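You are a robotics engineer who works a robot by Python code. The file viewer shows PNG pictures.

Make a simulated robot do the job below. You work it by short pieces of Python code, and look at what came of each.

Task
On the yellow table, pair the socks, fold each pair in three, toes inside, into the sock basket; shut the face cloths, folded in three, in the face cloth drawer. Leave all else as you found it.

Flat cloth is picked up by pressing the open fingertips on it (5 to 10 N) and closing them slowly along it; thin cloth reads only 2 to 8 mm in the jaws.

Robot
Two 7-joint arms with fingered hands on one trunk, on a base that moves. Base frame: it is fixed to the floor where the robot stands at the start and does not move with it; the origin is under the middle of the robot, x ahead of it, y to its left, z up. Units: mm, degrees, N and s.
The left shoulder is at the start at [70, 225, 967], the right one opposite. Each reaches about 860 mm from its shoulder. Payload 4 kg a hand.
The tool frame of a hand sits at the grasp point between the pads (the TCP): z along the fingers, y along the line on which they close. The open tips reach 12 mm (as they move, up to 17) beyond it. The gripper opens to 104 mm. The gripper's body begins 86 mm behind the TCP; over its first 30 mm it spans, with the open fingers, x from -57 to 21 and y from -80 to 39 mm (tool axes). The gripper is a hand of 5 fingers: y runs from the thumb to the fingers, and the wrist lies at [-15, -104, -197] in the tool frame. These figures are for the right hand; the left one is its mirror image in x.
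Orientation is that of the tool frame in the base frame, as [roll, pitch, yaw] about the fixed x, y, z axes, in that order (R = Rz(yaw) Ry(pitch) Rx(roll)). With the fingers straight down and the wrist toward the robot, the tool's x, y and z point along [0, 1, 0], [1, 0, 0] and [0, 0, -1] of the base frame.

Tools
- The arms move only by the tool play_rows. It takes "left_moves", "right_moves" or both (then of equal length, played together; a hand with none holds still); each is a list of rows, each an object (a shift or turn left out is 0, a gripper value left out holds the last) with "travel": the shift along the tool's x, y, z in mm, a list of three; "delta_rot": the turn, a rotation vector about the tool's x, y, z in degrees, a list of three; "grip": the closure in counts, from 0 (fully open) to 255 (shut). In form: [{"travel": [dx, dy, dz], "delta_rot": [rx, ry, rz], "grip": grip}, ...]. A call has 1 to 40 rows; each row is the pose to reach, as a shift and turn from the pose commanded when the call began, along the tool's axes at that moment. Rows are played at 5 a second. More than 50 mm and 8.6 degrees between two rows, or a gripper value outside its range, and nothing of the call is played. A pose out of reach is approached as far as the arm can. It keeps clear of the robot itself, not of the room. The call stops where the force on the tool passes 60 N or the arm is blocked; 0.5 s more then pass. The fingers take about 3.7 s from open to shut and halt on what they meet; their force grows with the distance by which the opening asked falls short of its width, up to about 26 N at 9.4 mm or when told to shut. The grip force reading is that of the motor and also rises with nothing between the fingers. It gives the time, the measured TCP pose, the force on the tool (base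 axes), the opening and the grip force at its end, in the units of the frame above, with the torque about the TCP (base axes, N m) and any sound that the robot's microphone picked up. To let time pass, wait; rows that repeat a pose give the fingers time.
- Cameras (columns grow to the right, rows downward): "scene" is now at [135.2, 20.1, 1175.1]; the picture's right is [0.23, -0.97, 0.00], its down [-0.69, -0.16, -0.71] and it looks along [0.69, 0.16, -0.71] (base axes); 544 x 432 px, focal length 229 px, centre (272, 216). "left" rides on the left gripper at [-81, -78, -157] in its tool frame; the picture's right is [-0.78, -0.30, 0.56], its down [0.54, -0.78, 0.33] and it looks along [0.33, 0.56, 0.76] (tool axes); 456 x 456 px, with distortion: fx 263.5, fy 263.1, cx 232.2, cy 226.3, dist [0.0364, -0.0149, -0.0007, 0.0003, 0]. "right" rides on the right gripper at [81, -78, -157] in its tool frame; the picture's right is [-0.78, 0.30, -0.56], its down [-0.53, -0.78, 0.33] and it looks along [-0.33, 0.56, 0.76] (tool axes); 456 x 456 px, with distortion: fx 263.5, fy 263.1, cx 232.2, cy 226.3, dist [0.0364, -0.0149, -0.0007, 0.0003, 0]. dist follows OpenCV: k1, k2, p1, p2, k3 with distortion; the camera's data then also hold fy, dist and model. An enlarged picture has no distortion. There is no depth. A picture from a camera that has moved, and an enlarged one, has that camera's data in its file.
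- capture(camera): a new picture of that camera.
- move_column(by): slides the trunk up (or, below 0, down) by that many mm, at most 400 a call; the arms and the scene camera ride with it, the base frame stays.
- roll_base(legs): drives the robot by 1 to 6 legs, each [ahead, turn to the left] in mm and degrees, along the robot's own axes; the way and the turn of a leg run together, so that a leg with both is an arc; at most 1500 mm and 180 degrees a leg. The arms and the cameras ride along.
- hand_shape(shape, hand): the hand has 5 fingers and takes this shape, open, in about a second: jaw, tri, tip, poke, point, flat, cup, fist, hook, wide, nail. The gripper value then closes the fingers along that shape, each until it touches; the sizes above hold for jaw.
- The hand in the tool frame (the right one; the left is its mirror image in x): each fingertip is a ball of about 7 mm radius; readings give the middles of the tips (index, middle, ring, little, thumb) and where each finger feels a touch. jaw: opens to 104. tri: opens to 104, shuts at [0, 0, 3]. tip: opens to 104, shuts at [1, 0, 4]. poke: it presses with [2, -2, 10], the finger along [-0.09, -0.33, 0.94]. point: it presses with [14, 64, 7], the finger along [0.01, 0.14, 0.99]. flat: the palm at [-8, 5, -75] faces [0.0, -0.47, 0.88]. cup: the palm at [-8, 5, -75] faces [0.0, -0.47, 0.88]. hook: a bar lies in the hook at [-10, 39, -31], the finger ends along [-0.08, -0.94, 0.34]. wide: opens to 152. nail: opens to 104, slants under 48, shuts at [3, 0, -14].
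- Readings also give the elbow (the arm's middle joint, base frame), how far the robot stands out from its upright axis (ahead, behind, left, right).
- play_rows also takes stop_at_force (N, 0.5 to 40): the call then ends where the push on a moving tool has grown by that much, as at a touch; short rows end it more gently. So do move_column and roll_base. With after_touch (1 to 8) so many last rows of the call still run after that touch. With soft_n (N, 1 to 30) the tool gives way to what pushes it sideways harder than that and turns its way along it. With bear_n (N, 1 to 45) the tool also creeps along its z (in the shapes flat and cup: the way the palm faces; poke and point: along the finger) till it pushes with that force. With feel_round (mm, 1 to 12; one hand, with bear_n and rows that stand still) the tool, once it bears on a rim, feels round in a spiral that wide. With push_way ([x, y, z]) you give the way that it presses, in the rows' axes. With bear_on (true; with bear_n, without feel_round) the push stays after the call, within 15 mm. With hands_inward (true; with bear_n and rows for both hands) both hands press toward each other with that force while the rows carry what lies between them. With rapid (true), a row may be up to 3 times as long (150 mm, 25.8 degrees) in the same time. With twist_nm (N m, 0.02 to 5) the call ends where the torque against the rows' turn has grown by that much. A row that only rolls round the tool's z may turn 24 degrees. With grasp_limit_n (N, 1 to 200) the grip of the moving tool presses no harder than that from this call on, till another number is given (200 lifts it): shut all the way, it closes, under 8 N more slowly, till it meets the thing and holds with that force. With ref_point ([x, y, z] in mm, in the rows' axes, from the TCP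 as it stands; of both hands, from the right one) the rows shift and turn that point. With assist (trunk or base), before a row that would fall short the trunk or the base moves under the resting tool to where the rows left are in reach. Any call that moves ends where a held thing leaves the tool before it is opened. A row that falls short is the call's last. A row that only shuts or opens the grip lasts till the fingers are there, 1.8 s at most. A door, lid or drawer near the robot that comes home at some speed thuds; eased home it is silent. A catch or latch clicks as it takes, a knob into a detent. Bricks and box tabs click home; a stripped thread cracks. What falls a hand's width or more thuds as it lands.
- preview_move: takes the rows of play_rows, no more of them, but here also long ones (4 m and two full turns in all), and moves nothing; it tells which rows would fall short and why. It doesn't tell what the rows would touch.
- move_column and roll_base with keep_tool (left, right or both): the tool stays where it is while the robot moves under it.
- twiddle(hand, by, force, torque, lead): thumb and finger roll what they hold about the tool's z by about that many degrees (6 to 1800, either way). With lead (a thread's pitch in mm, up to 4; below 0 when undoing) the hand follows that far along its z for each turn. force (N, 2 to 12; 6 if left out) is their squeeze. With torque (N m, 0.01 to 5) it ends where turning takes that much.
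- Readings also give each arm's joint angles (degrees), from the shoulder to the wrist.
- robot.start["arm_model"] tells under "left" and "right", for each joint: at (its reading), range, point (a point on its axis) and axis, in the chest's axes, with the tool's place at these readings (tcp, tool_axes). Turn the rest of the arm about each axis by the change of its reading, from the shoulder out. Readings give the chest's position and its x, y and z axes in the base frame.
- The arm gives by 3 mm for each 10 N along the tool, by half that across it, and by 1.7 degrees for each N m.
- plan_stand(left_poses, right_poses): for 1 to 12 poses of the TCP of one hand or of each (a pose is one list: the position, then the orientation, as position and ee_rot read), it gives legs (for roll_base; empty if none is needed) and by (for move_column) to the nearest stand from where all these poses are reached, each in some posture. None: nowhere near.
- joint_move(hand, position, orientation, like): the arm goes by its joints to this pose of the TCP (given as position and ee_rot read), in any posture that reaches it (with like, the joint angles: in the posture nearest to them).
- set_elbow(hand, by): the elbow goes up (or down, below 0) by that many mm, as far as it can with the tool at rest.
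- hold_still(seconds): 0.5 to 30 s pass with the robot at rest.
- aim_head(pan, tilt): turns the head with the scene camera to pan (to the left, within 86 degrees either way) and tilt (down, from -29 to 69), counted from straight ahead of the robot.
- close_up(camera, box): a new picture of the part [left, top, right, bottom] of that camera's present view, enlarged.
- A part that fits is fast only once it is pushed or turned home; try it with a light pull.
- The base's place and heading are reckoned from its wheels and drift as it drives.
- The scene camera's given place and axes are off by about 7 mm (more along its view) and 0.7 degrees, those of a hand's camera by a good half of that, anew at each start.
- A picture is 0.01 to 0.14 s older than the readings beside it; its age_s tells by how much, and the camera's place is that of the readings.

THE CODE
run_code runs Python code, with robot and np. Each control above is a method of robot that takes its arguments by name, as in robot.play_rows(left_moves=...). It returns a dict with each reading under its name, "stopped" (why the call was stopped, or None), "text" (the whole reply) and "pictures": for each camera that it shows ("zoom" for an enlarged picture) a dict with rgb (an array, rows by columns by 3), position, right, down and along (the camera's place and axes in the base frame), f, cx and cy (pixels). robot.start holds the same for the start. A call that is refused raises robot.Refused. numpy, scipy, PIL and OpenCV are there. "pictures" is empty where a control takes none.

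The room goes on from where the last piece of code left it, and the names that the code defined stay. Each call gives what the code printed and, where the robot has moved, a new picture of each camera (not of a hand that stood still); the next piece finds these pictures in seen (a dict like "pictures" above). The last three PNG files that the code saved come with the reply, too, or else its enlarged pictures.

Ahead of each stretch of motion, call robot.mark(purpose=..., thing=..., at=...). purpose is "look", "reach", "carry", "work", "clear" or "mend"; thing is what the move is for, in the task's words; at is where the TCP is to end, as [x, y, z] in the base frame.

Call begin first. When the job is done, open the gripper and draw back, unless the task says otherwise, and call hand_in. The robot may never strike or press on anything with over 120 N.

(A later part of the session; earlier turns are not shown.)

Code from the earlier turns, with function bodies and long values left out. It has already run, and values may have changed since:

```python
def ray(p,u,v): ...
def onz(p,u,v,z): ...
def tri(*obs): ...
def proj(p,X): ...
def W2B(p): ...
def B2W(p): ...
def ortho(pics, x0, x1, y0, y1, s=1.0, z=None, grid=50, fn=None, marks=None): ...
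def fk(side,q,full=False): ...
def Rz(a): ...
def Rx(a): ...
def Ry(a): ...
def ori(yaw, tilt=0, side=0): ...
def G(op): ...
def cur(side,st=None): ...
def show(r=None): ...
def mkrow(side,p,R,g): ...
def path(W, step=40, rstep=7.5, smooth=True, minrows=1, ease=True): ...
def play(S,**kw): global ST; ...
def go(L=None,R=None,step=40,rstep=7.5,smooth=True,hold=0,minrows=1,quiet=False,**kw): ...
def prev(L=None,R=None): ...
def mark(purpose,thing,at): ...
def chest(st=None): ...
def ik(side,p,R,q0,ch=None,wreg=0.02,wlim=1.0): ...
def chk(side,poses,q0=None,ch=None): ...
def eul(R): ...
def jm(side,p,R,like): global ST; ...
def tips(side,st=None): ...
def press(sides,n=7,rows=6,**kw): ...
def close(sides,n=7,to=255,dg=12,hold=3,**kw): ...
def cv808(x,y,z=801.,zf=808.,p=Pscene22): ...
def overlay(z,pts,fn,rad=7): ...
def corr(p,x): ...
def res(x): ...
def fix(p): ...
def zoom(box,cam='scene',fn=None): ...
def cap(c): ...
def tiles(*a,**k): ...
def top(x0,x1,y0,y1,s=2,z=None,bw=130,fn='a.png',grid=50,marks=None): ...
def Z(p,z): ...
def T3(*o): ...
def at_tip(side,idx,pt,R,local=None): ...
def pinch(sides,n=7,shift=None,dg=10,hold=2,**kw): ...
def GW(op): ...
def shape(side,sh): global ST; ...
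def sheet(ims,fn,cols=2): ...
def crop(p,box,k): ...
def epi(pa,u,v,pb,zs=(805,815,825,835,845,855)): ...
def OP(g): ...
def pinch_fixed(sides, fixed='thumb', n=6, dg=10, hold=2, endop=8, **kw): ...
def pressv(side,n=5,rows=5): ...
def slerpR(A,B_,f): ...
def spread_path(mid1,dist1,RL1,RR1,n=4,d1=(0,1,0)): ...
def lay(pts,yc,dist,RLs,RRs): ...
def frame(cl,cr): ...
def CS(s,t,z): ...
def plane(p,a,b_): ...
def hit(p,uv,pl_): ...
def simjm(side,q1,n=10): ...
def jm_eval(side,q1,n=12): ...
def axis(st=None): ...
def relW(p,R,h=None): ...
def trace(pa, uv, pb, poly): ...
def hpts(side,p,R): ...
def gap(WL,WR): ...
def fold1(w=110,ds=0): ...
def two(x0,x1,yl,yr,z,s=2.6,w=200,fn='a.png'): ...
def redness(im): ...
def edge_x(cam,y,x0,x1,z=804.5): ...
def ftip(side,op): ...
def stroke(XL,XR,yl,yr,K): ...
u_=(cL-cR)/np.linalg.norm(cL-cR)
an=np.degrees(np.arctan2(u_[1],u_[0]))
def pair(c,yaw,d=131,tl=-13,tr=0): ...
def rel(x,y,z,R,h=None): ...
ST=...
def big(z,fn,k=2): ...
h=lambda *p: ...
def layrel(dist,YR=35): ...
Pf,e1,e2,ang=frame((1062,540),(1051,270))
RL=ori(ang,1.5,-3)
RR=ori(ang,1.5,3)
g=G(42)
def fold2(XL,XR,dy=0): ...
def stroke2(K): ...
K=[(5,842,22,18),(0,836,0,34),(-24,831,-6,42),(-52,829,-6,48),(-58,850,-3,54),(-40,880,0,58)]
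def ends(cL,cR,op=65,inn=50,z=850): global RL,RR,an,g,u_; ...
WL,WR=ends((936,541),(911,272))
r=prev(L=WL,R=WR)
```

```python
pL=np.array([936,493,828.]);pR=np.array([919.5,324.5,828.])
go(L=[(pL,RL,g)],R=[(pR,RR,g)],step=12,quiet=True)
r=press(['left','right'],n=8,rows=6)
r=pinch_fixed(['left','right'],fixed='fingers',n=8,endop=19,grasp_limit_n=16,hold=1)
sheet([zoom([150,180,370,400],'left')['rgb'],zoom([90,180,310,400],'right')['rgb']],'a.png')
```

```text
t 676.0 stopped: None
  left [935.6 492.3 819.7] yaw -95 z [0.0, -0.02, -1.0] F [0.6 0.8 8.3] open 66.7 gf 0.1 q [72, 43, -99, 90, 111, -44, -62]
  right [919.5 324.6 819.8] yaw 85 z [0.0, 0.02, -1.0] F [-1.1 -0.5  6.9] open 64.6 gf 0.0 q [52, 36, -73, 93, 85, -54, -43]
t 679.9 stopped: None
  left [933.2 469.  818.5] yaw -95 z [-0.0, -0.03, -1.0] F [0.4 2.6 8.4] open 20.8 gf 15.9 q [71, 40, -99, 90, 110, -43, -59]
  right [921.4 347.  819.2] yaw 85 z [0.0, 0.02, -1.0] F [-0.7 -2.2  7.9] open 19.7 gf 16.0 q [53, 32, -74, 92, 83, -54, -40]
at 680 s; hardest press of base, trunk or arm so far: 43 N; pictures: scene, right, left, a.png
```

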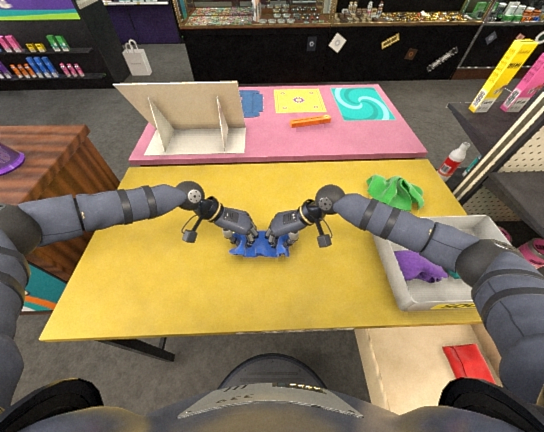

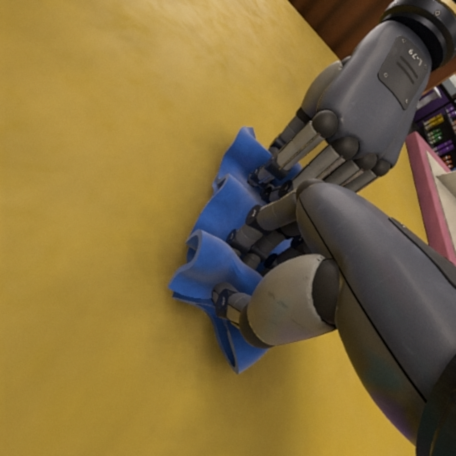

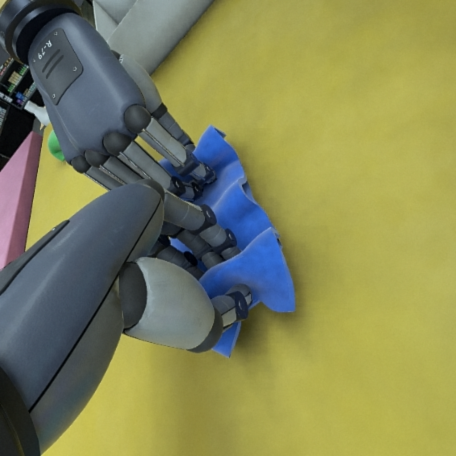

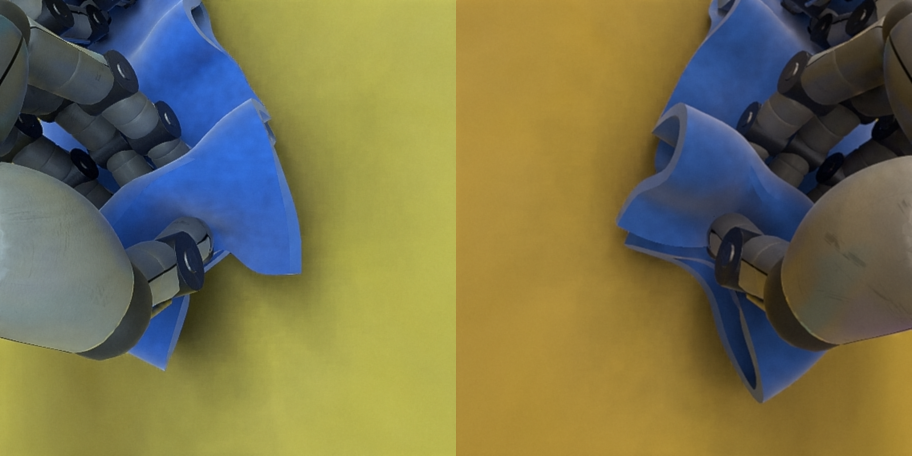

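```python
pl,Rl=cur('left');pr,Rr=cur('right');a_,h_=axis();c0=(pl+pr)/2;D=np.linalg.norm(pl-pr)+1
cT,_=rel(428,92,932,np.eye(3))
P=[pair(c0+[0,0,30],an-90,d=D,tl=0,tr=1),pair((c0+cT)/2+[0,0,20],(an-90+h_)/2,d=D,tl=-6,tr=1),pair(cT,h_,d=D,tl=-12,tr=1)]
WL=[p[0] for p in P];WR=[p[1] for p in P];gap(WL,WR)
r=prev(L=WL,R=WR)
if 'every row' in r['text']:
    mark('carry','folded blue face cloth',(514,-28,700))
    go(L=WL,R=WR,step=22)
    if not ST['stopped'] and min(ST['left_opening'],ST['right_opening'])>7:
        ST=robot.roll_base(legs=[[0,-90]]);show();print(axis())
        zs=zoom([153,199,323,334],'scene');big(zs,'c.png')
```

```text
gap,dist [(41, 123), (38, 124), (33, 124), (29, 124), (26, 124)]
every row is in reach
left fingertips at the last pose, as now bent (base frame): [[649.0, 782.0, 922.0], [666.0, 785.0, 922.0], [681.0, 792.0, 924.0], [697.0, 793.0, 937.0], [646.0, 808.0, 930.0]]
right fingertips at the last pose, as now bent (base frame): [[675.0, 694.0, 924.0], [691.0, 700.0, 924.0], [708.0, 702.0, 927.0], [722.0, 706.0, 939.0], [688.0, 671.0, 926.0]]
t 682.0 stopped: None
  left [880.1 534.3 928.5] yaw -93 z [0.01, 0.21, -0.98] F [0.5 0.2 0.4] open 15.2 gf 16.2 q [90, 52, -104, 114, 98, -56, -33]
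  right [874.  411.2 926.9] yaw 87 z [-0.0, 0.02, -1.0] F [ 0.5  0.2 -1. ] open 15.5 gf 16.0 q [61, 28, -72, 107, 78, -64, -19]
t 686.3 stopped: None
  left [585.7 -33.1 928.6] yaw 178 z [0.21, -0.01, -0.98] F [ 0.5 -0.1  1.2] open 11.7 gf 16.4 q [90, 52, -104, 114, 98, -56, -33]
  right [462.7 -29.1 926.5] yaw -2 z [0.02, 0.0, -1.0] F [-0.  -0.3  0.1] open 13.7 gf 15.7 q [61, 28, -72, 107, 79, -64, -19]
(array([443.4, 401.3,   0. ]), -91.5)
at 686 s; hardest press of base, trunk or arm so far: 43 N; pictures: scene, right, left, c.png
```

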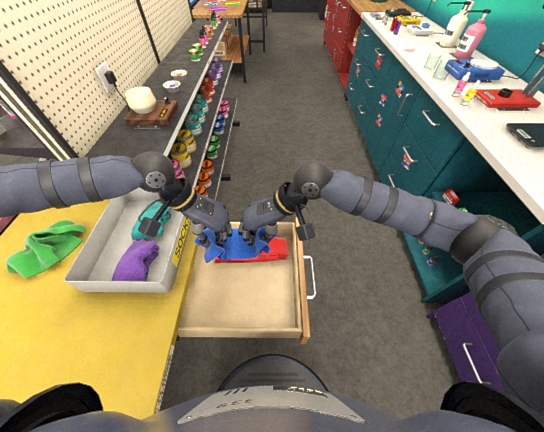

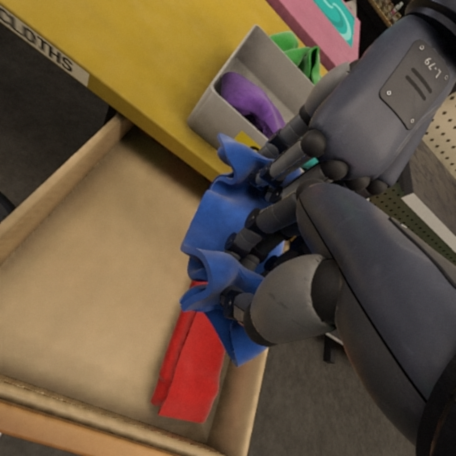

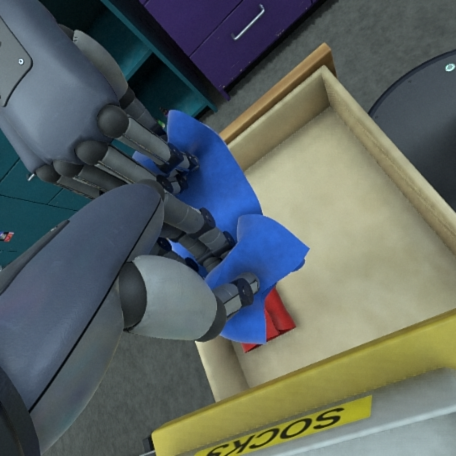

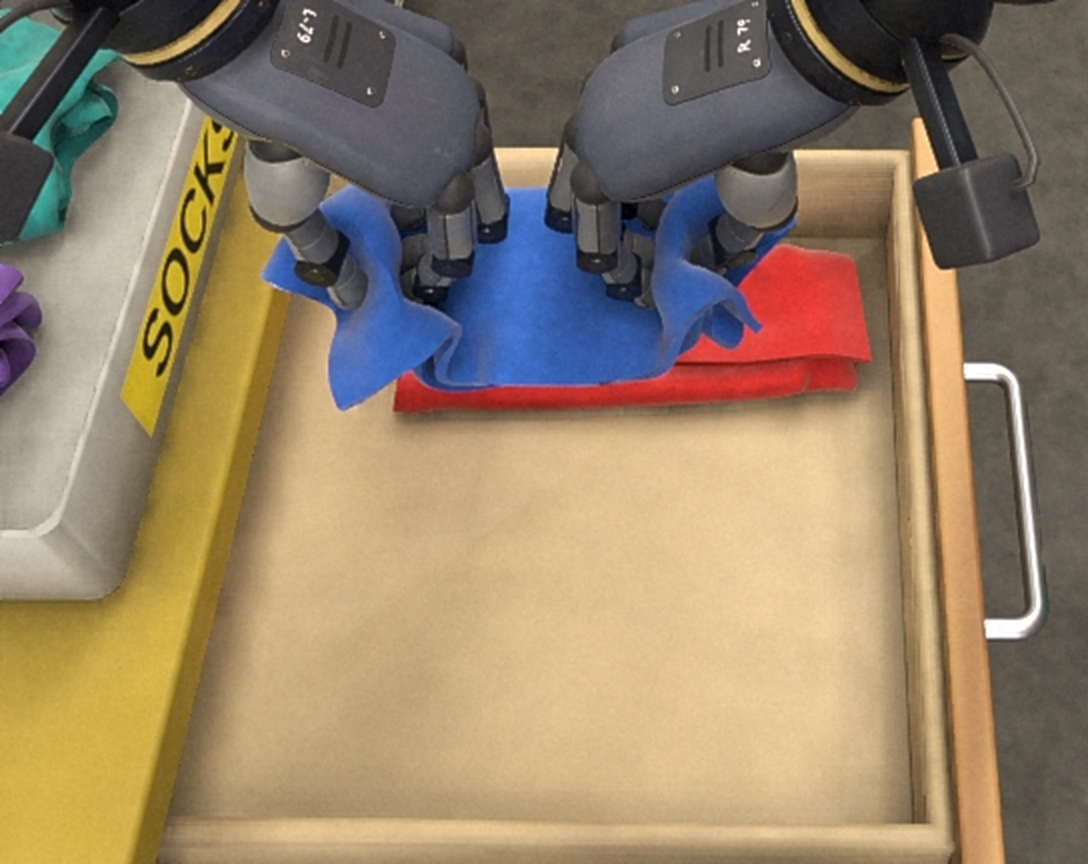

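```python
sl,sr=seen['left'],seen['right']
for uv in [(394,412),(620,408),(857,388)]: print('red near',B2W(onz(zs,uv[0]/2,uv[1]/2,688)))
for uv in [(888,238),(912,815)]: print('front floor',B2W(onz(zs,uv[0]/2,uv[1]/2,683)))
for uv in [(165,820),(930,823)]: print('near wall top',B2W(onz(zs,uv[0]/2,uv[1]/2,750)))
print('table edge',[B2W(onz(zs,u/2,v/2,801)) for u,v in [(270,290),(128,860)]])
print('L',[B2W(onz(sl,u,v,685)) for u,v in [(329,107),(456,255),(296,326),(250,388)]])
print('R',[B2W(onz(sr,u,v,685)) for u,v in [(152,402),(181,310),(122,139),(0,262),(207,442)]])
```

```text
red near [630.8 -84.7 688. ]
red near [507.1 -83.5 688. ]
red near [376.3 -91.8 688. ]
front floor [ 350.7 -192.8  683. ]
front floor [365.  125.3 683. ]
near wall top [687.5 132.8 750. ]
near wall top [364.2 143.  750. ]
table edge [array([670.3, -95.6, 801. ]), array([679.6, 158.1, 801. ])]
L [array([373.5, 134.1, 685. ]), array([648.5, 127.9, 685. ]), array([638.1, -93.7, 685. ]), array([ 685.9, -210. ,  685. ])]
R [array([ 371.3, -100.6,  685. ]), array([490.3, -91.9, 685. ]), array([707.5, 121. , 685. ]), array([454.3, 136.1, 685. ]), array([ 347.9, -196.5,  685. ])]
at 686 s; hardest press of base, trunk or arm so far: 43 N; pictures: none, as the robot has not moved
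```

```python
YD=-92.3;slot=np.array([514,-27,704.]);u=Rz(YD)@[0,1,0]
def setdown(slot,D):
    P=[pair(slot+[0,0,120],YD,d=D,tl=-12,tr=1),pair(slot+[0,0,35],YD,d=D,tl=-12,tr=1),pair(slot+[0,0,10],YD,d=D,tl=-12,tr=1)]
    r=go(L=[p[0] for p in P],R=[p[1] for p in P],step=32)
    if ST['stopped'] or 'out of reach' in ST['text']: return False
    a_,b_=pair(slot,YD,d=D,tl=-12,tr=1)
    r=go(L=[a_],R=[b_],step=6,stop_at_force=7)
    return not ST['stopped']
def letgo():
    pl,Rl=cur('left');pr,Rr=cur('right')
    WL=[(pl+u*2,Rl,G(16)),(pl+u*21+[0,0,3],ori(YD-90,-15),G(56)),(pl+u*24+[0,0,30],ori(YD-90,-17),G(52))]
    WR=[(pr-u,Rr,G(16)),(pr-u*20-[0,0,1],ori(YD+90,0),G(56)),(pr-u*22+[0,0,30],ori(YD+90,-8),G(52))]
    return go(L=WL,R=WR,step=12,smooth=False,stop_at_force=14)
mark('carry','folded blue face cloth',slot)
if setdown(slot,D):
    mark('clear','folded blue face cloth',slot+[0,0,35])
    letgo()
zs=zoom([185,225,315,328],'scene');big(zs,'c.png')
```

```text
t 688.9 stopped: None
  left [575.6 -29.5 714.2] yaw 178 z [0.21, -0.01, -0.98] F [0.7 0.8 0. ] open 11.7 gf 16.1 q [67, 40, -112, 93, 86, -36, -41]
  right [452.1 -24.8 714. ] yaw -2 z [0.02, -0.0, -1.0] F [0.7 1.3 0.6] open 13.6 gf 15.9 q [43, 25, -80, 85, 72, -45, -40]
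t 689.8 stopped: None
  left [575.2 -29.7 704.3] yaw 177 z [0.21, -0.0, -0.98] F [ 0.6 -0.8  3.1] open 11.6 gf 16.4 q [66, 39, -111, 91, 88, -36, -43]
  right [451.8 -24.  704.1] yaw -2 z [0.02, -0.0, -1.0] F [ 1.4 -1.   2.4] open 13.6 gf 15.8 q [42, 24, -80, 84, 72, -44, -41]
t 693.7 stopped: None
  left [599.  -30.4 733.7] yaw 178 z [0.29, -0.01, -0.96] F [-0.  -1.6  0.5] open 52.2 gf 0.1 q [71, 42, -113, 96, 83, -40, -37]
  right [429.3 -23.6 734.3] yaw -2 z [-0.13, 0.01, -0.99] F [-0.3  2.3 -0.4] open 52.6 gf 0.1 q [48, 26, -82, 90, 66, -53, -30]
at 694 s; hardest press of base, trunk or arm so far: 43 N; pictures: scene, right, left, c.png
```

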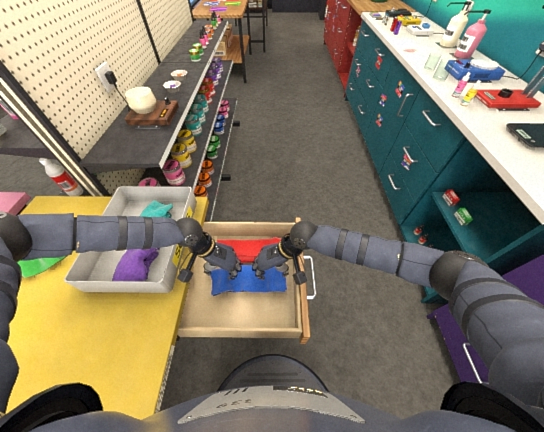

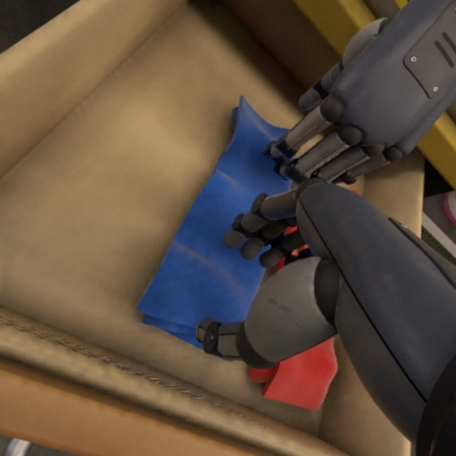

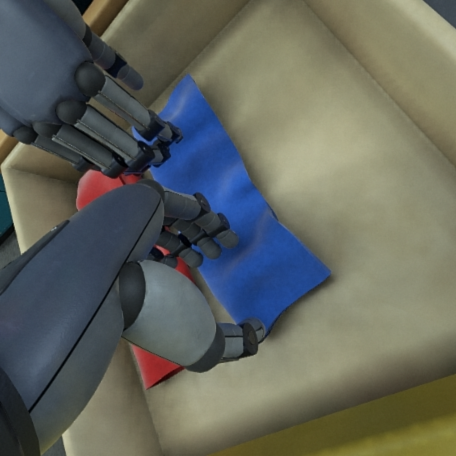

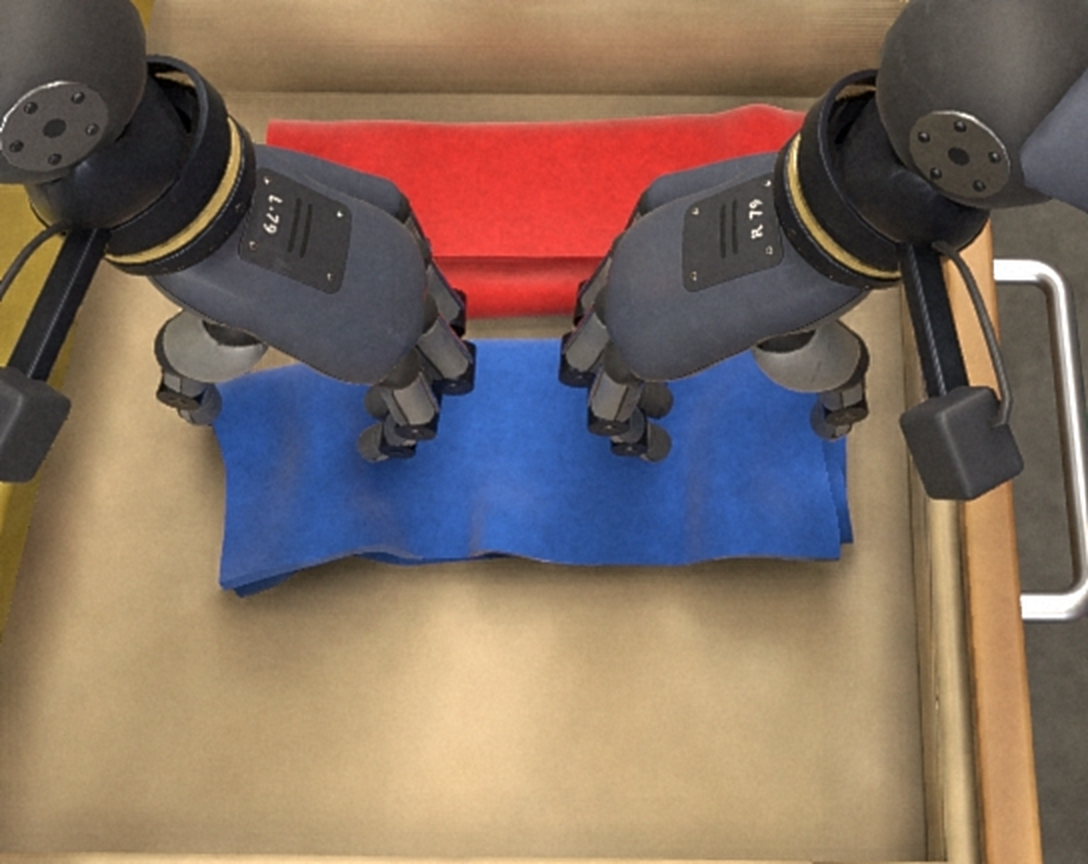

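```python
sl,sr=cap('left'),cap('right')
T3((zs,222/2,585/2),(sl,331,273));T3((zs,839/2,558/2),(sr,137,309));T3((zs,365/2,551/2),(sl,279,218));T3((zs,695/2,557/2),(sr,176,240))
for uv in [(222,585),(216,385),(839,558),(852,543),(520,555),(520,340)]: print(B2W(onz(zs,uv[0]/2,uv[1]/2,697)))
sheet([zoom([150,60,350,360],'left')['rgb'],zoom([110,90,310,390],'right')['rgb']],'a.png')
```

```text
[631.2  19.  670.8] [0.6, 0.6]
[388.    8.9 653.8] [0.8, 0.8]
[572.5  12.8 689.9] [1.7, 1.7]
[446.6  15.9 687. ] [3.5, 3.5]
[624.8  28.7 697. ]
[638.3 -52.8 697. ]
[390.2  24.9 697. ]
[384.8  19.2 697. ]
[512.2  20.3 697. ]
[515.8 -69.1 697. ]
at 694 s; hardest press of base, trunk or arm so far: 43 N; pictures: a.png
```

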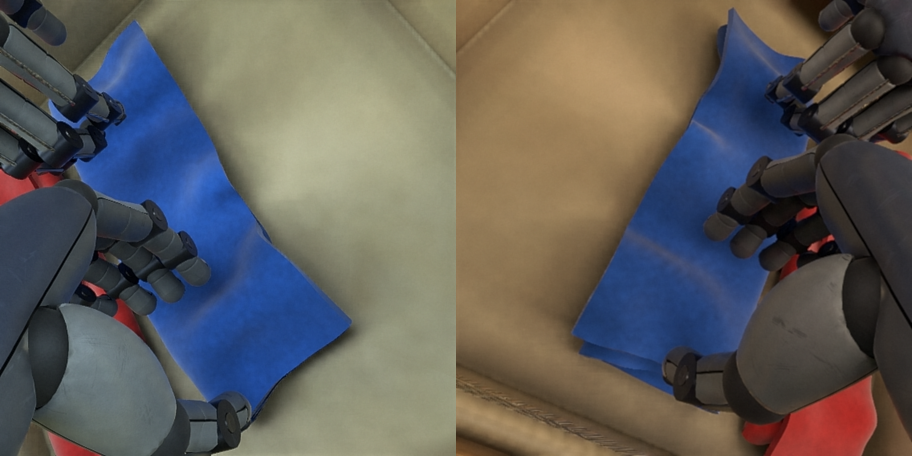

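```python
def smooth(pL,pR,d=11):
    RL=ori(YD-90,-19);RR=ori(YD+90,-19);g=G(14)
    pL=np.array(pL,float);pR=np.array(pR,float)
    r=go(L=[(pL+[-2,0,24],RL,G(22)),(pL+[0,0,8],RL,g),(pL,RL,g)],R=[(pR+[3,0,24],RR,G(22)),(pR+[0,0,8],RR,g),(pR,RR,g)],step=12,stop_at_force=10)
    pl,_=cur('left');pr,_=cur('right');F=(0,0,.15,.4,.7,1)
    r=play({'left':[(pl+u*d*f,RL,g) for f in F],'right':[(pr-u*d*f,RR,g) for f in F]},bear_n=2.5);show(r)
mark('work','folded blue face cloth',(514,-14,704))
smooth((608,-17,705),(419,-10,705))
pl,Rl=cur('left');pr,Rr=cur('right')
mark('clear','folded blue face cloth',(514,-14,760))
go(L=[(pl+[-3,0,22],Rl),(pl+[-14,0,60],Rl)],R=[(pr+[1,0,22],Rr),(pr+[0,0,60],Rr)],step=25)
zs=zoom([185,225,315,328],'scene');big(zs,'c.png')
```

```text
t 696.5 stopped: None
  left [608.4 -17.2 705.1] yaw 178 z [0.32, -0.01, -0.95] F [ 2.7 -2.2  0.7] open 12.9 gf 0.0 q [68, 41, -114, 95, 78, -39, -34]
  right [419.7  -9.2 705.1] yaw -2 z [-0.33, 0.01, -0.94] F [1.1 1.8 0.8] open 11.2 gf 0.0 q [48, 21, -87, 87, 58, -60, -22]
t 698.2 stopped: None
  left [619.6 -17.5 701.6] yaw 178 z [0.32, -0.01, -0.95] F [-2.5  0.7  2.2] open 12.7 gf 0.0 q [68, 42, -114, 94, 79, -38, -36]
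  right [407.7  -9.  703.6] yaw -2 z [-0.33, 0.01, -0.94] F [-0.3  1.3  1.2] open 12.1 gf 0.1 q [48, 22, -87, 88, 58, -60, -23]
t 699.6 stopped: None
  left [606.6 -17.6 761.1] yaw 178 z [0.33, -0.01, -0.95] F [0.  0.3 2.1] open 12.6 gf 0.1 q [73, 45, -112, 103, 79, -45, -31]
  right [407.6  -9.4 763.1] yaw -2 z [-0.33, 0.01, -0.94] F [-0.7  0.   1.4] open 12.1 gf 0.0 q [52, 25, -84, 97, 61, -66, -19]
at 700 s; hardest press of base, trunk or arm so far: 43 N; pictures: scene, right, left, c.png
```

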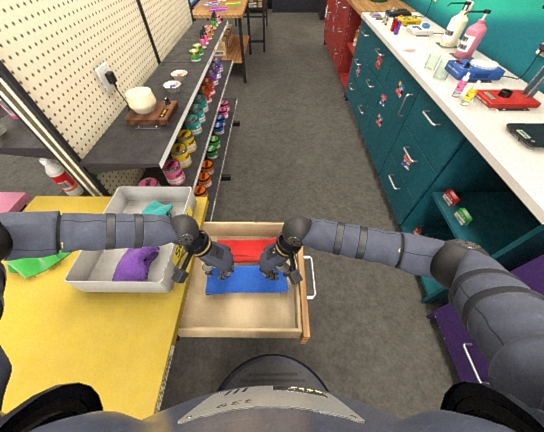

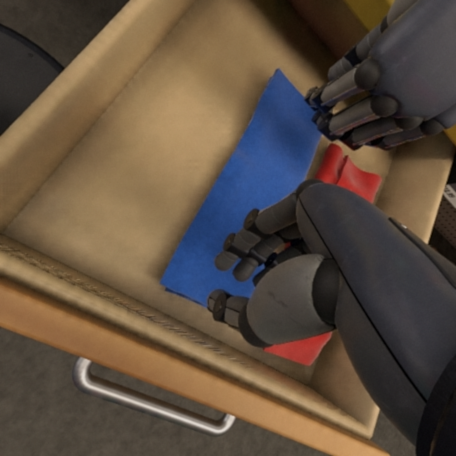

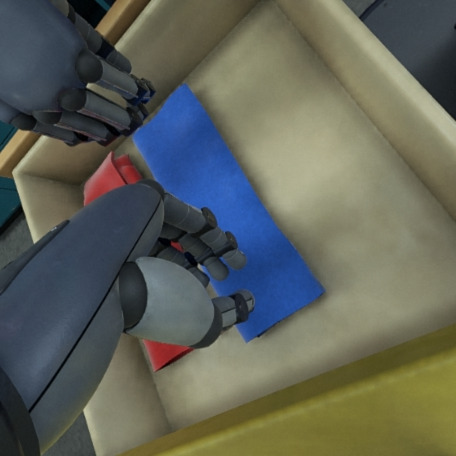

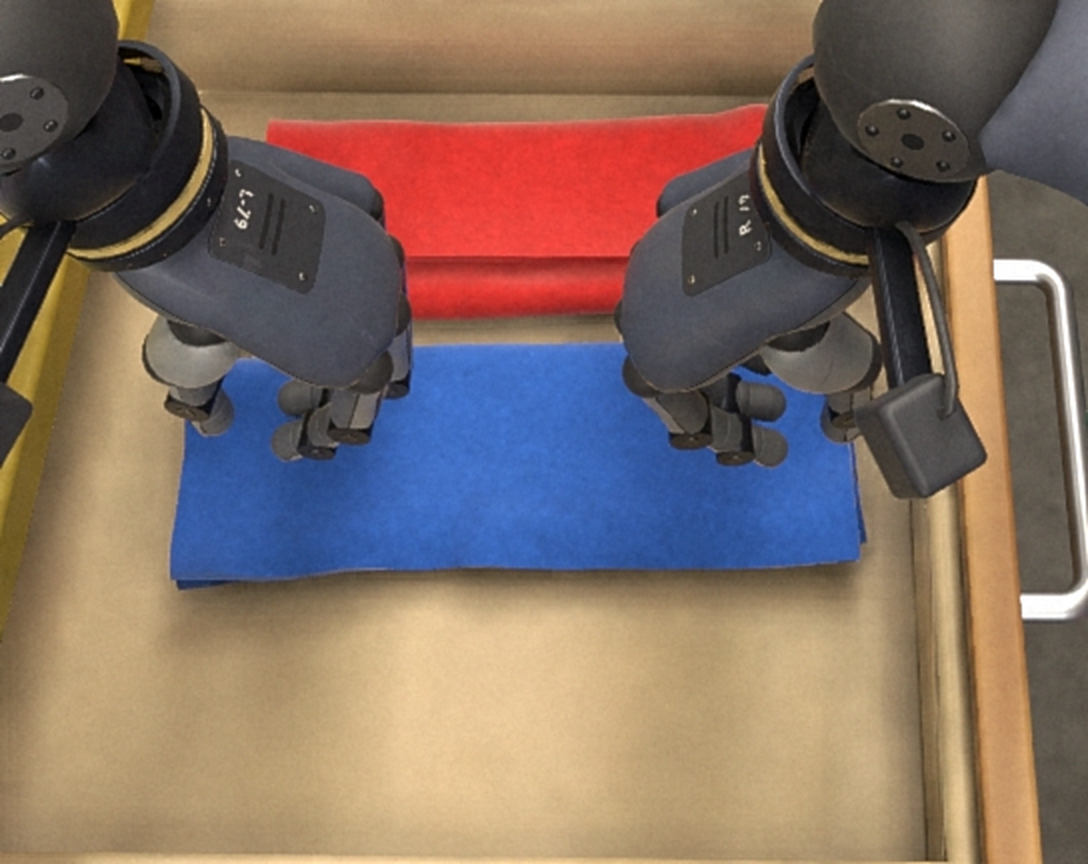

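```python
a=cap('scene');print('counter edge',[B2W(onz(a,u_0,v_0,900)) for u_0,v_0 in [(543,205),(450,110)]],'floor',[B2W(onz(a,u_0,v_0,0)) for u_0,v_0 in [(422,300),(370,165)]])
pl,Rl=cur('left');pr,Rr=cur('right')
fL=rel(540,40,1010,ori(-25,18,-15));fR=rel(540,-380,985,ori(-22,14))
print(fR[0])
WL=[(pl+[-15,-10,85],Rl,G(20)),(pl+[-50,-45,180],slerpR(Rl,fL[1],.3),G(32)),(*fL,G(44))]
WR=[(pr+[-25,-10,85],Rr,G(20)),(Z((pr+fR[0])/2,935),slerpR(Rr,fR[1],.45),G(32)),(*fR,G(44))]
gap(WL,WR);r=prev(L=WL,R=WR)
```

```text
counter edge [array([-385.2, -142.8,  900. ]), array([-390.9, -707.4,  900. ])] floor [array([-487.4, -147.8,    0. ]), array([ -535.7, -1413.1,     0. ])]
[  49.4 -128.6  985. ]
gap,dist [(71, 200), (74, 204), (83, 211), (100, 222), (122, 238), (147, 256), (172, 276), (198, 296), (222, 314), (244, 330), (258, 344), (263, 357), (268, 369), (272, 380), (275, 391), (277, 400), (280, 409), (279, 417), (279, 421)]
every row is in reach
left fingertips at the last pose, as now bent (base frame): [[479.0, 13.0, 1011.0], [495.0, 10.0, 1007.0], [513.0, 8.0, 1007.0], [530.0, 6.0, 1015.0], [488.0, 39.0, 1002.0]]
right fingertips at the last pose, as now bent (base frame): [[93.0, -117.0, 984.0], [76.0, -117.0, 984.0], [59.0, -114.0, 988.0], [44.0, -113.0, 1000.0], [89.0, -90.0, 978.0]]
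at 700 s; hardest press of base, trunk or arm so far: 43 N; pictures: scene
```

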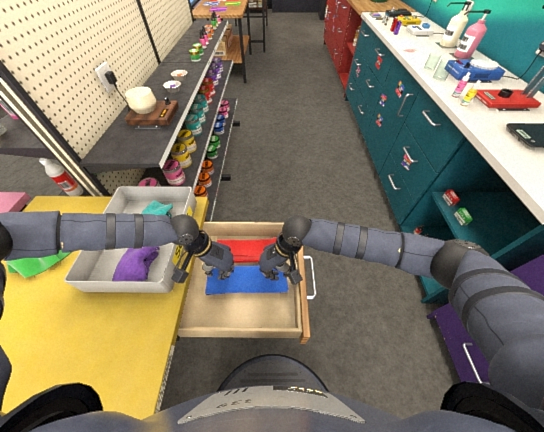

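```python
mark('clear','folded blue face cloth',fR[0])
go(L=WL,R=WR,step=40,rstep=8)
zs=zoom([175,205,315,345],'scene',fn='c.png')
mark('reach','green face cloth',(975,0,985))
ST=robot.roll_base(legs=[[0,90]]);show();print(axis())
```

```text
t 704.1 stopped: None
  left [ 468.1 -138.9 1008.8] yaw -121 z [-0.36, -0.16, -0.92] F [-0.  -0.3  1. ] open 42.1 gf 0.0 q [77, 46, -86, 118, 40, -44, 66]
  right [  48.3 -126.7  984.2] yaw -114 z [-0.09, -0.23, -0.97] F [ 0.8 -0.7  1. ] open 42.3 gf 0.0 q [47, 74, -54, 121, 29, -71, 74]
t 708.4 stopped: None
  left [ 983.5  423.1 1009. ] yaw -31 z [0.16, -0.36, -0.92] F [-0.1  0.7 -0.1] open 42.1 gf 0.0 q [77, 46, -86, 118, 40, -44, 66]
  right [969.9   4.3 984.6] yaw -24 z [0.23, -0.1, -0.97] F [-0.9  0.1  0.5] open 42.3 gf 0.1 q [47, 74, -54, 121, 29, -71, 74]
(array([442.1, 401.1,   0. ]), -1.8000000000000007)
at 708 s; hardest press of base, trunk or arm so far: 43 N; pictures: scene, right, left, c.png
```

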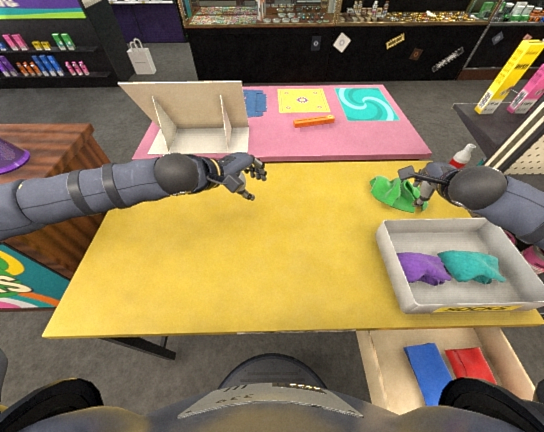

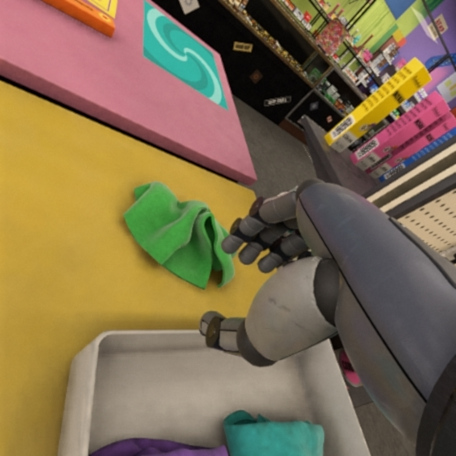

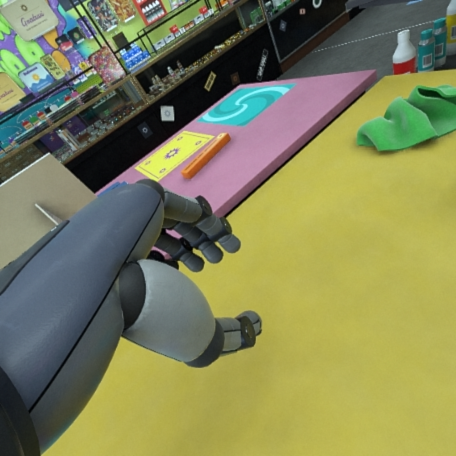

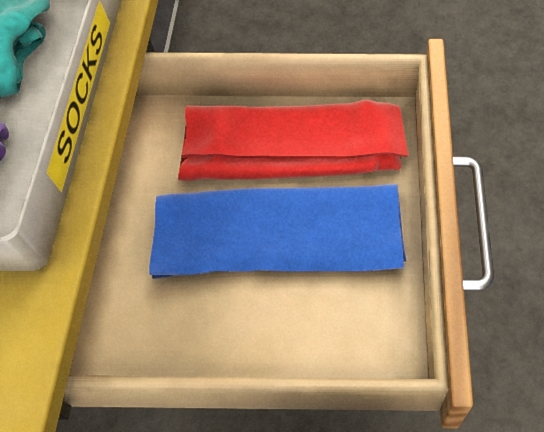

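```python
zs=zoom([365,168,433,222],'scene');zr=zoom([115,170,245,300],'right');zl=zoom([346,65,456,175],'left')
big(zs,'a.png');big(zr,'b.png');big(zl,'c.png')
```

```text
at 708 s; hardest press of base, trunk or arm so far: 43 N; pictures: a.png, b.png, c.png
```

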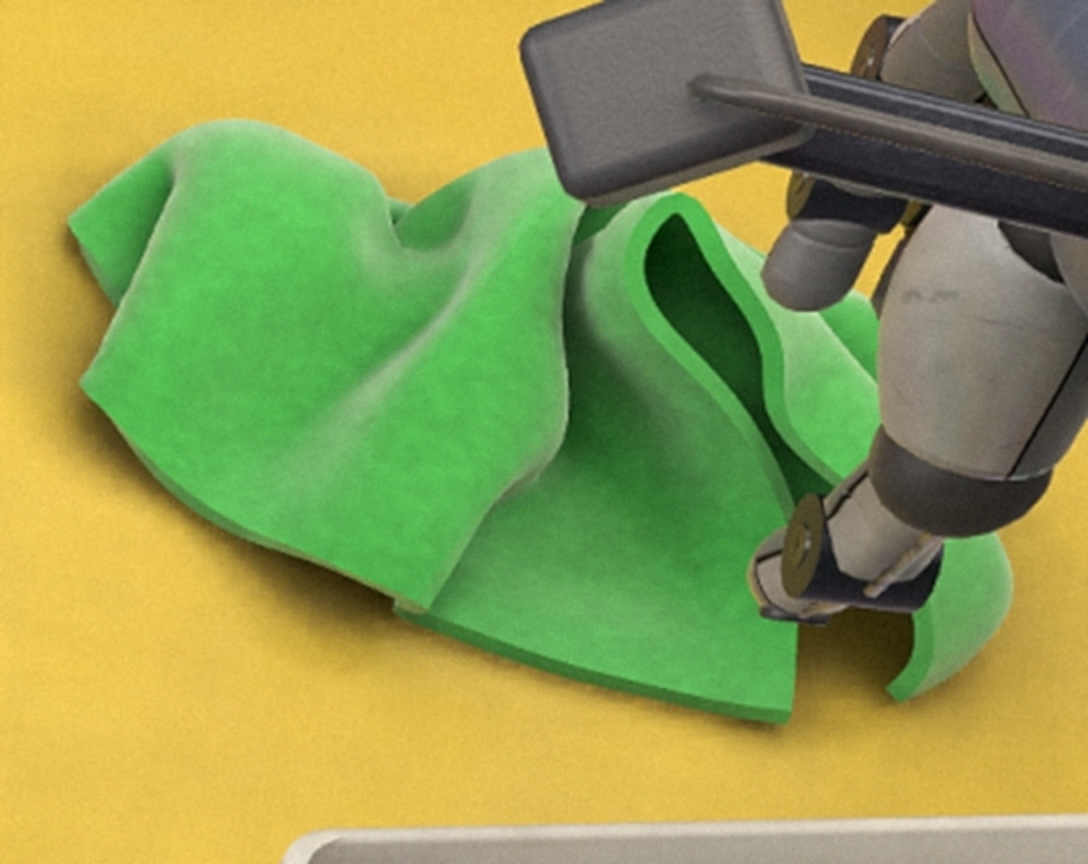

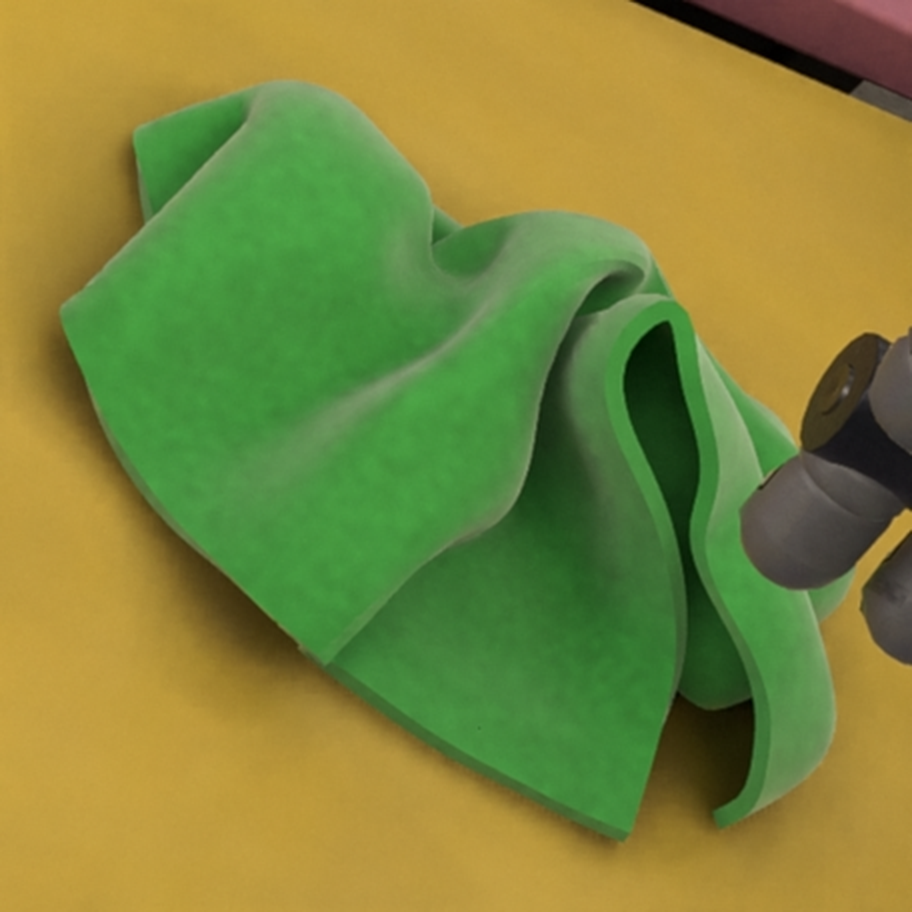

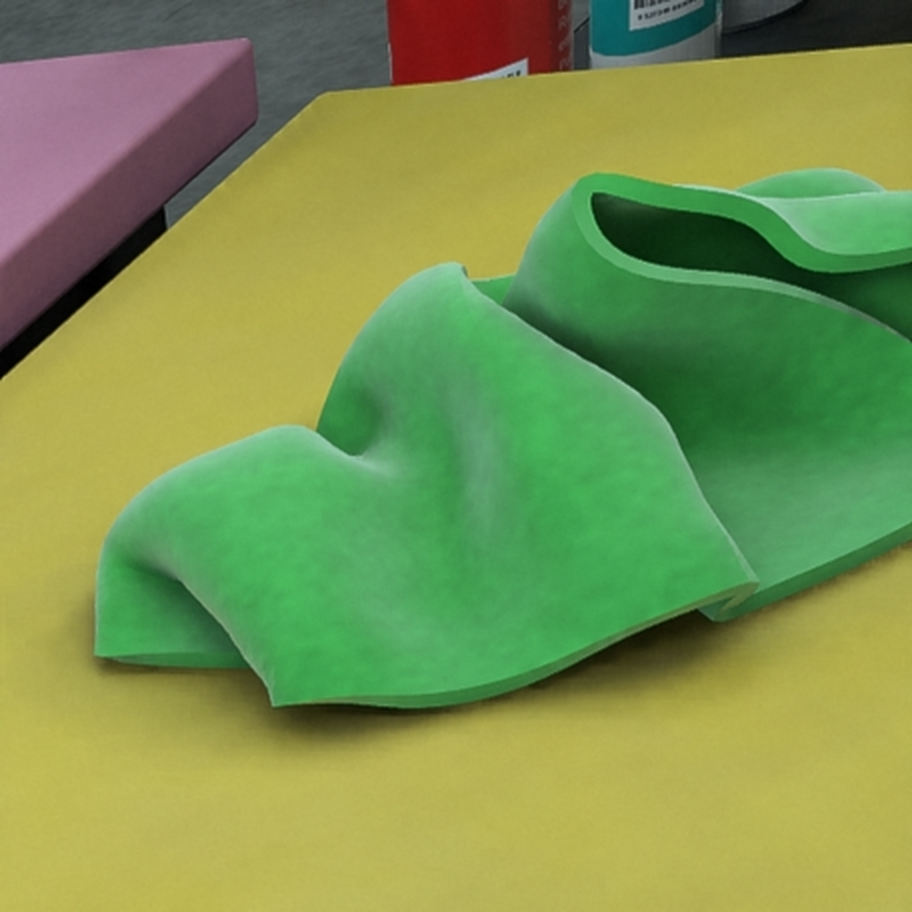

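```python
for uv in h((626,838),(718,825),(755,720),(705,560),(675,310)): print(np.array(uv)*2,[B2W(onz(zr,*uv,z))[:2] for z in (808,830,860)])
zr0=zr;zs0=zs;zl0=zl
RR=ori(-68,15);pre=np.array([1025,-100,905.]);chk('right',[(pre,RR),((1040,-135,830),ori(-75,28))])
r=prev(R=[(pre,RR)])
if 'every row' in r['text']:
    mark('reach','green face cloth corner',(1040,-135,830))
    go(R=[(pre,RR,G(34))],step=30)
    p=cap('right');u0=proj(p,W2B([1050,-125,825]))[0][0];print(u0)
    zr=zoom([int(u0[0]-90),int(u0[1]-80),int(u0[0]+70),int(u0[1]+80)],'right');big(zr,'a.png')
```

```text
[626. 838.] [array([1035.8,  -98.3]), array([1026. ,  -82.5]), array([1012.7,  -61. ])]
[718. 825.] [array([1040.9, -123.3]), array([1030.7, -105.8]), array([1016.9,  -81.9])]
[755. 720.] [array([1068., -139.]), array([1055.9, -120.3]), array([1039.5,  -94.9])]
[705. 560.] [array([1109.4, -131.7]), array([1094.4, -113.5]), array([1073.9,  -88.8])]
[675. 310.] [array([1186.2, -135.1]), array([1165.7, -116.7]), array([1137.8,  -91.6])]
right [1025. -100.  905.] q [ 50  53 -58  87  16 -92  95] err 0.0 margin 23 elbow [ 669.  -86. 1090.]
right [1040 -135  830] q [ 48  43 -65  68   0 -87 107] err 0.0 margin 28 elbow [ 695.  -44. 1052.]
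every row is in reach
right fingertips at the last pose, as now bent (base frame): [[1022.0, 233.0, 909.0], [1010.0, 221.0, 909.0], [996.0, 211.0, 913.0], [985.0, 202.0, 925.0], [980.0, 271.0, 894.0]]
t 710.7 stopped: None
  left [ 983.6  423.1 1009. ] yaw -31 z [0.16, -0.36, -0.92] F [0.2 1.3 0.3] open 42.1 gf 0.0 q [77, 46, -86, 118, 40, -44, 66]
  right [1024.4  -99.3  904.8] yaw -68 z [0.1, -0.24, -0.97] F [-2.6  0.3  0.2] open 34.4 gf 0.0 q [48, 52, -54, 88, 14, -92, 93]
[174.3 274.7]
at 711 s; hardest press of base, trunk or arm so far: 43 N; pictures: scene, right, a.png
```

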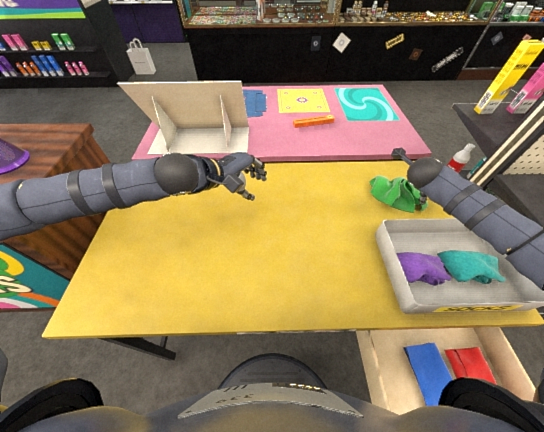

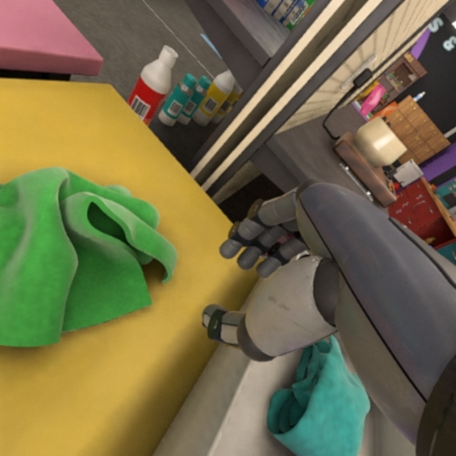

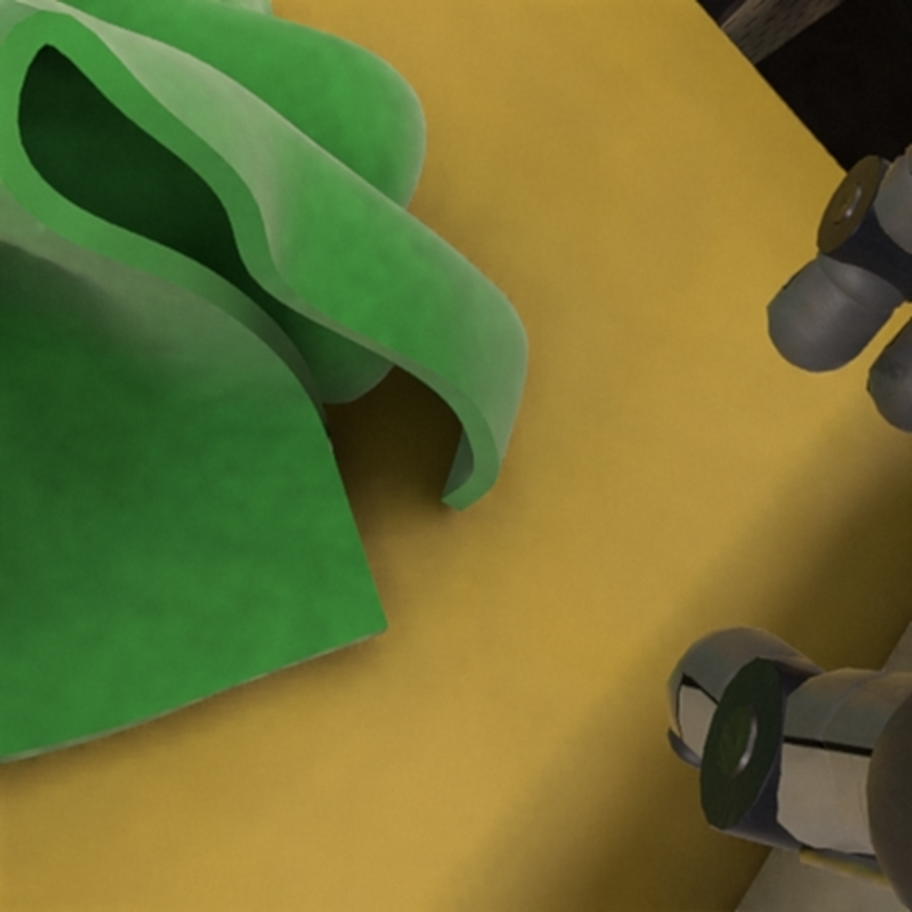

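```python
print('P');T3((zr0,313,419),(zr,193,315));print('Q');T3((zr0,359,411),(zr,226,252))
polyQ=h((452,503),(478,485),(484,450),(466,405),(425,375),(370,345),(300,310),(262,265),(240,205),(190,150),(120,85),(70,30))
for uv in h((742,808),(757,775),(761,730),(757,680),(735,625),(705,560),(702,510),(708,460),(695,400),(682,335)):
    t=trace(zr0,uv,zr,polyQ);print('edgeQ',np.array(uv)*2,t[0],t[1],t[2]*2)
polyP=h((386,630),(355,530),(325,430),(305,380),(270,330),(200,280),(120,245),(50,205),(10,150))
for uv in h((645,770),(668,700),(683,630),(678,560),(655,480),(620,410)):
    t=trace(zr0,uv,zr,polyP);print('edgeP',np.array(uv)*2,t[0],t[1],t[2]*2)
polyO=h((462,508),(497,478),(515,420),(527,355),(505,295),(450,240),(400,205))
for uv in h((770,800),(815,765),(833,720),(828,660)):
    t=trace(zr0,uv,zr,polyO);print('outline',np.array(uv)*2,t[0],t[1],t[2]*2)
```

```text
P
[1042.3 -107.4  793.4] [1.1, 1.1]
Q
[1050.5 -137.7  788.5] [1.1, 1.1]
edgeQ [742. 808.] 0.0 [1051.8 -141.8  794.7] [480.5 470.5]
edgeQ [757. 775.] 0.0 [1059.1 -145.2  797.9] [474.1 425.2]
edgeQ [761. 730.] 0.6 [1062.3 -134.7  814. ] [466.6 406.6]
edgeQ [757. 680.] 0.2 [1061.7 -116.6  837. ] [466.6 406.6]
edgeQ [735. 625.] 0.0 [1053.   -84.4  871.1] [479.9 474.1]
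edgeQ [705. 560.] 0.0 [1085.  -102.3  843.7] [324.1 322.1]
edgeQ [702. 510.] 0.0 [1083.4  -87.2  863.6] [314.5 317.2]
edgeQ [708. 460.] 0.0 [1077.7  -70.8  887.3] [331.4 325.7]
edgeQ [695. 400.] 0.0 [1084.9  -63.8  894.8] [271.2 275.9]
edgeQ [682. 335.] 0.0 [1123.8  -85.6  868.2] [111.4  75.5]
edgeP [645. 770.] 0.0 [1064.6 -124.4  782.5] [345.7 499. ]
edgeP [668. 700.] 0.0 [1085.2 -135.7  780.3] [309.1 390.3]
edgeP [683. 630.] 2.6 [1081.6 -111.1  819.3] [307.1 385.2]
edgeP [678. 560.] 0.8 [1077.6  -87.3  852.5] [307.8 386.9]
edgeP [655. 480.] 0.0 [1055.7  -42.1  906.9] [362.5 554.1]
edgeP [620. 410.] 0.0 [1112.5  -78.5  852.3] [ 86.2 225.7]
outline [770. 800.] 0.2 [1052.  -145.9  800.2] [506.9 446. ]
outline [815. 765.] 0.0 [1124.8 -270.3  679.9] [401.7 206.2]
outline [833. 720.] 0.0 [1074.4 -168.9  802.1] [505.8 297.1]
outline [828. 660.] 0.4 [1072.4 -142.4  832.5] [505. 295.]
at 711 s; hardest press of base, trunk or arm so far: 43 N; pictures: none, as the robot has not moved
```

```python
zs=zoom([398,180,432,216],'scene');big(zs,'a.png')
print(B2W(onz(zr,193,315,807)),B2W(onz(zr,226,252,804)),B2W(onz(zr0,313,419,807)),B2W(onz(zr0,359,411,804)))
```

```text
[1043.3  -98.1  807. ] [1051.  -125.5  804. ] [1036.3  -99.   807. ] [1043.4 -126.7  804. ]
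at 711 s; hardest press of base, trunk or arm so far: 43 N; pictures: a.png
```

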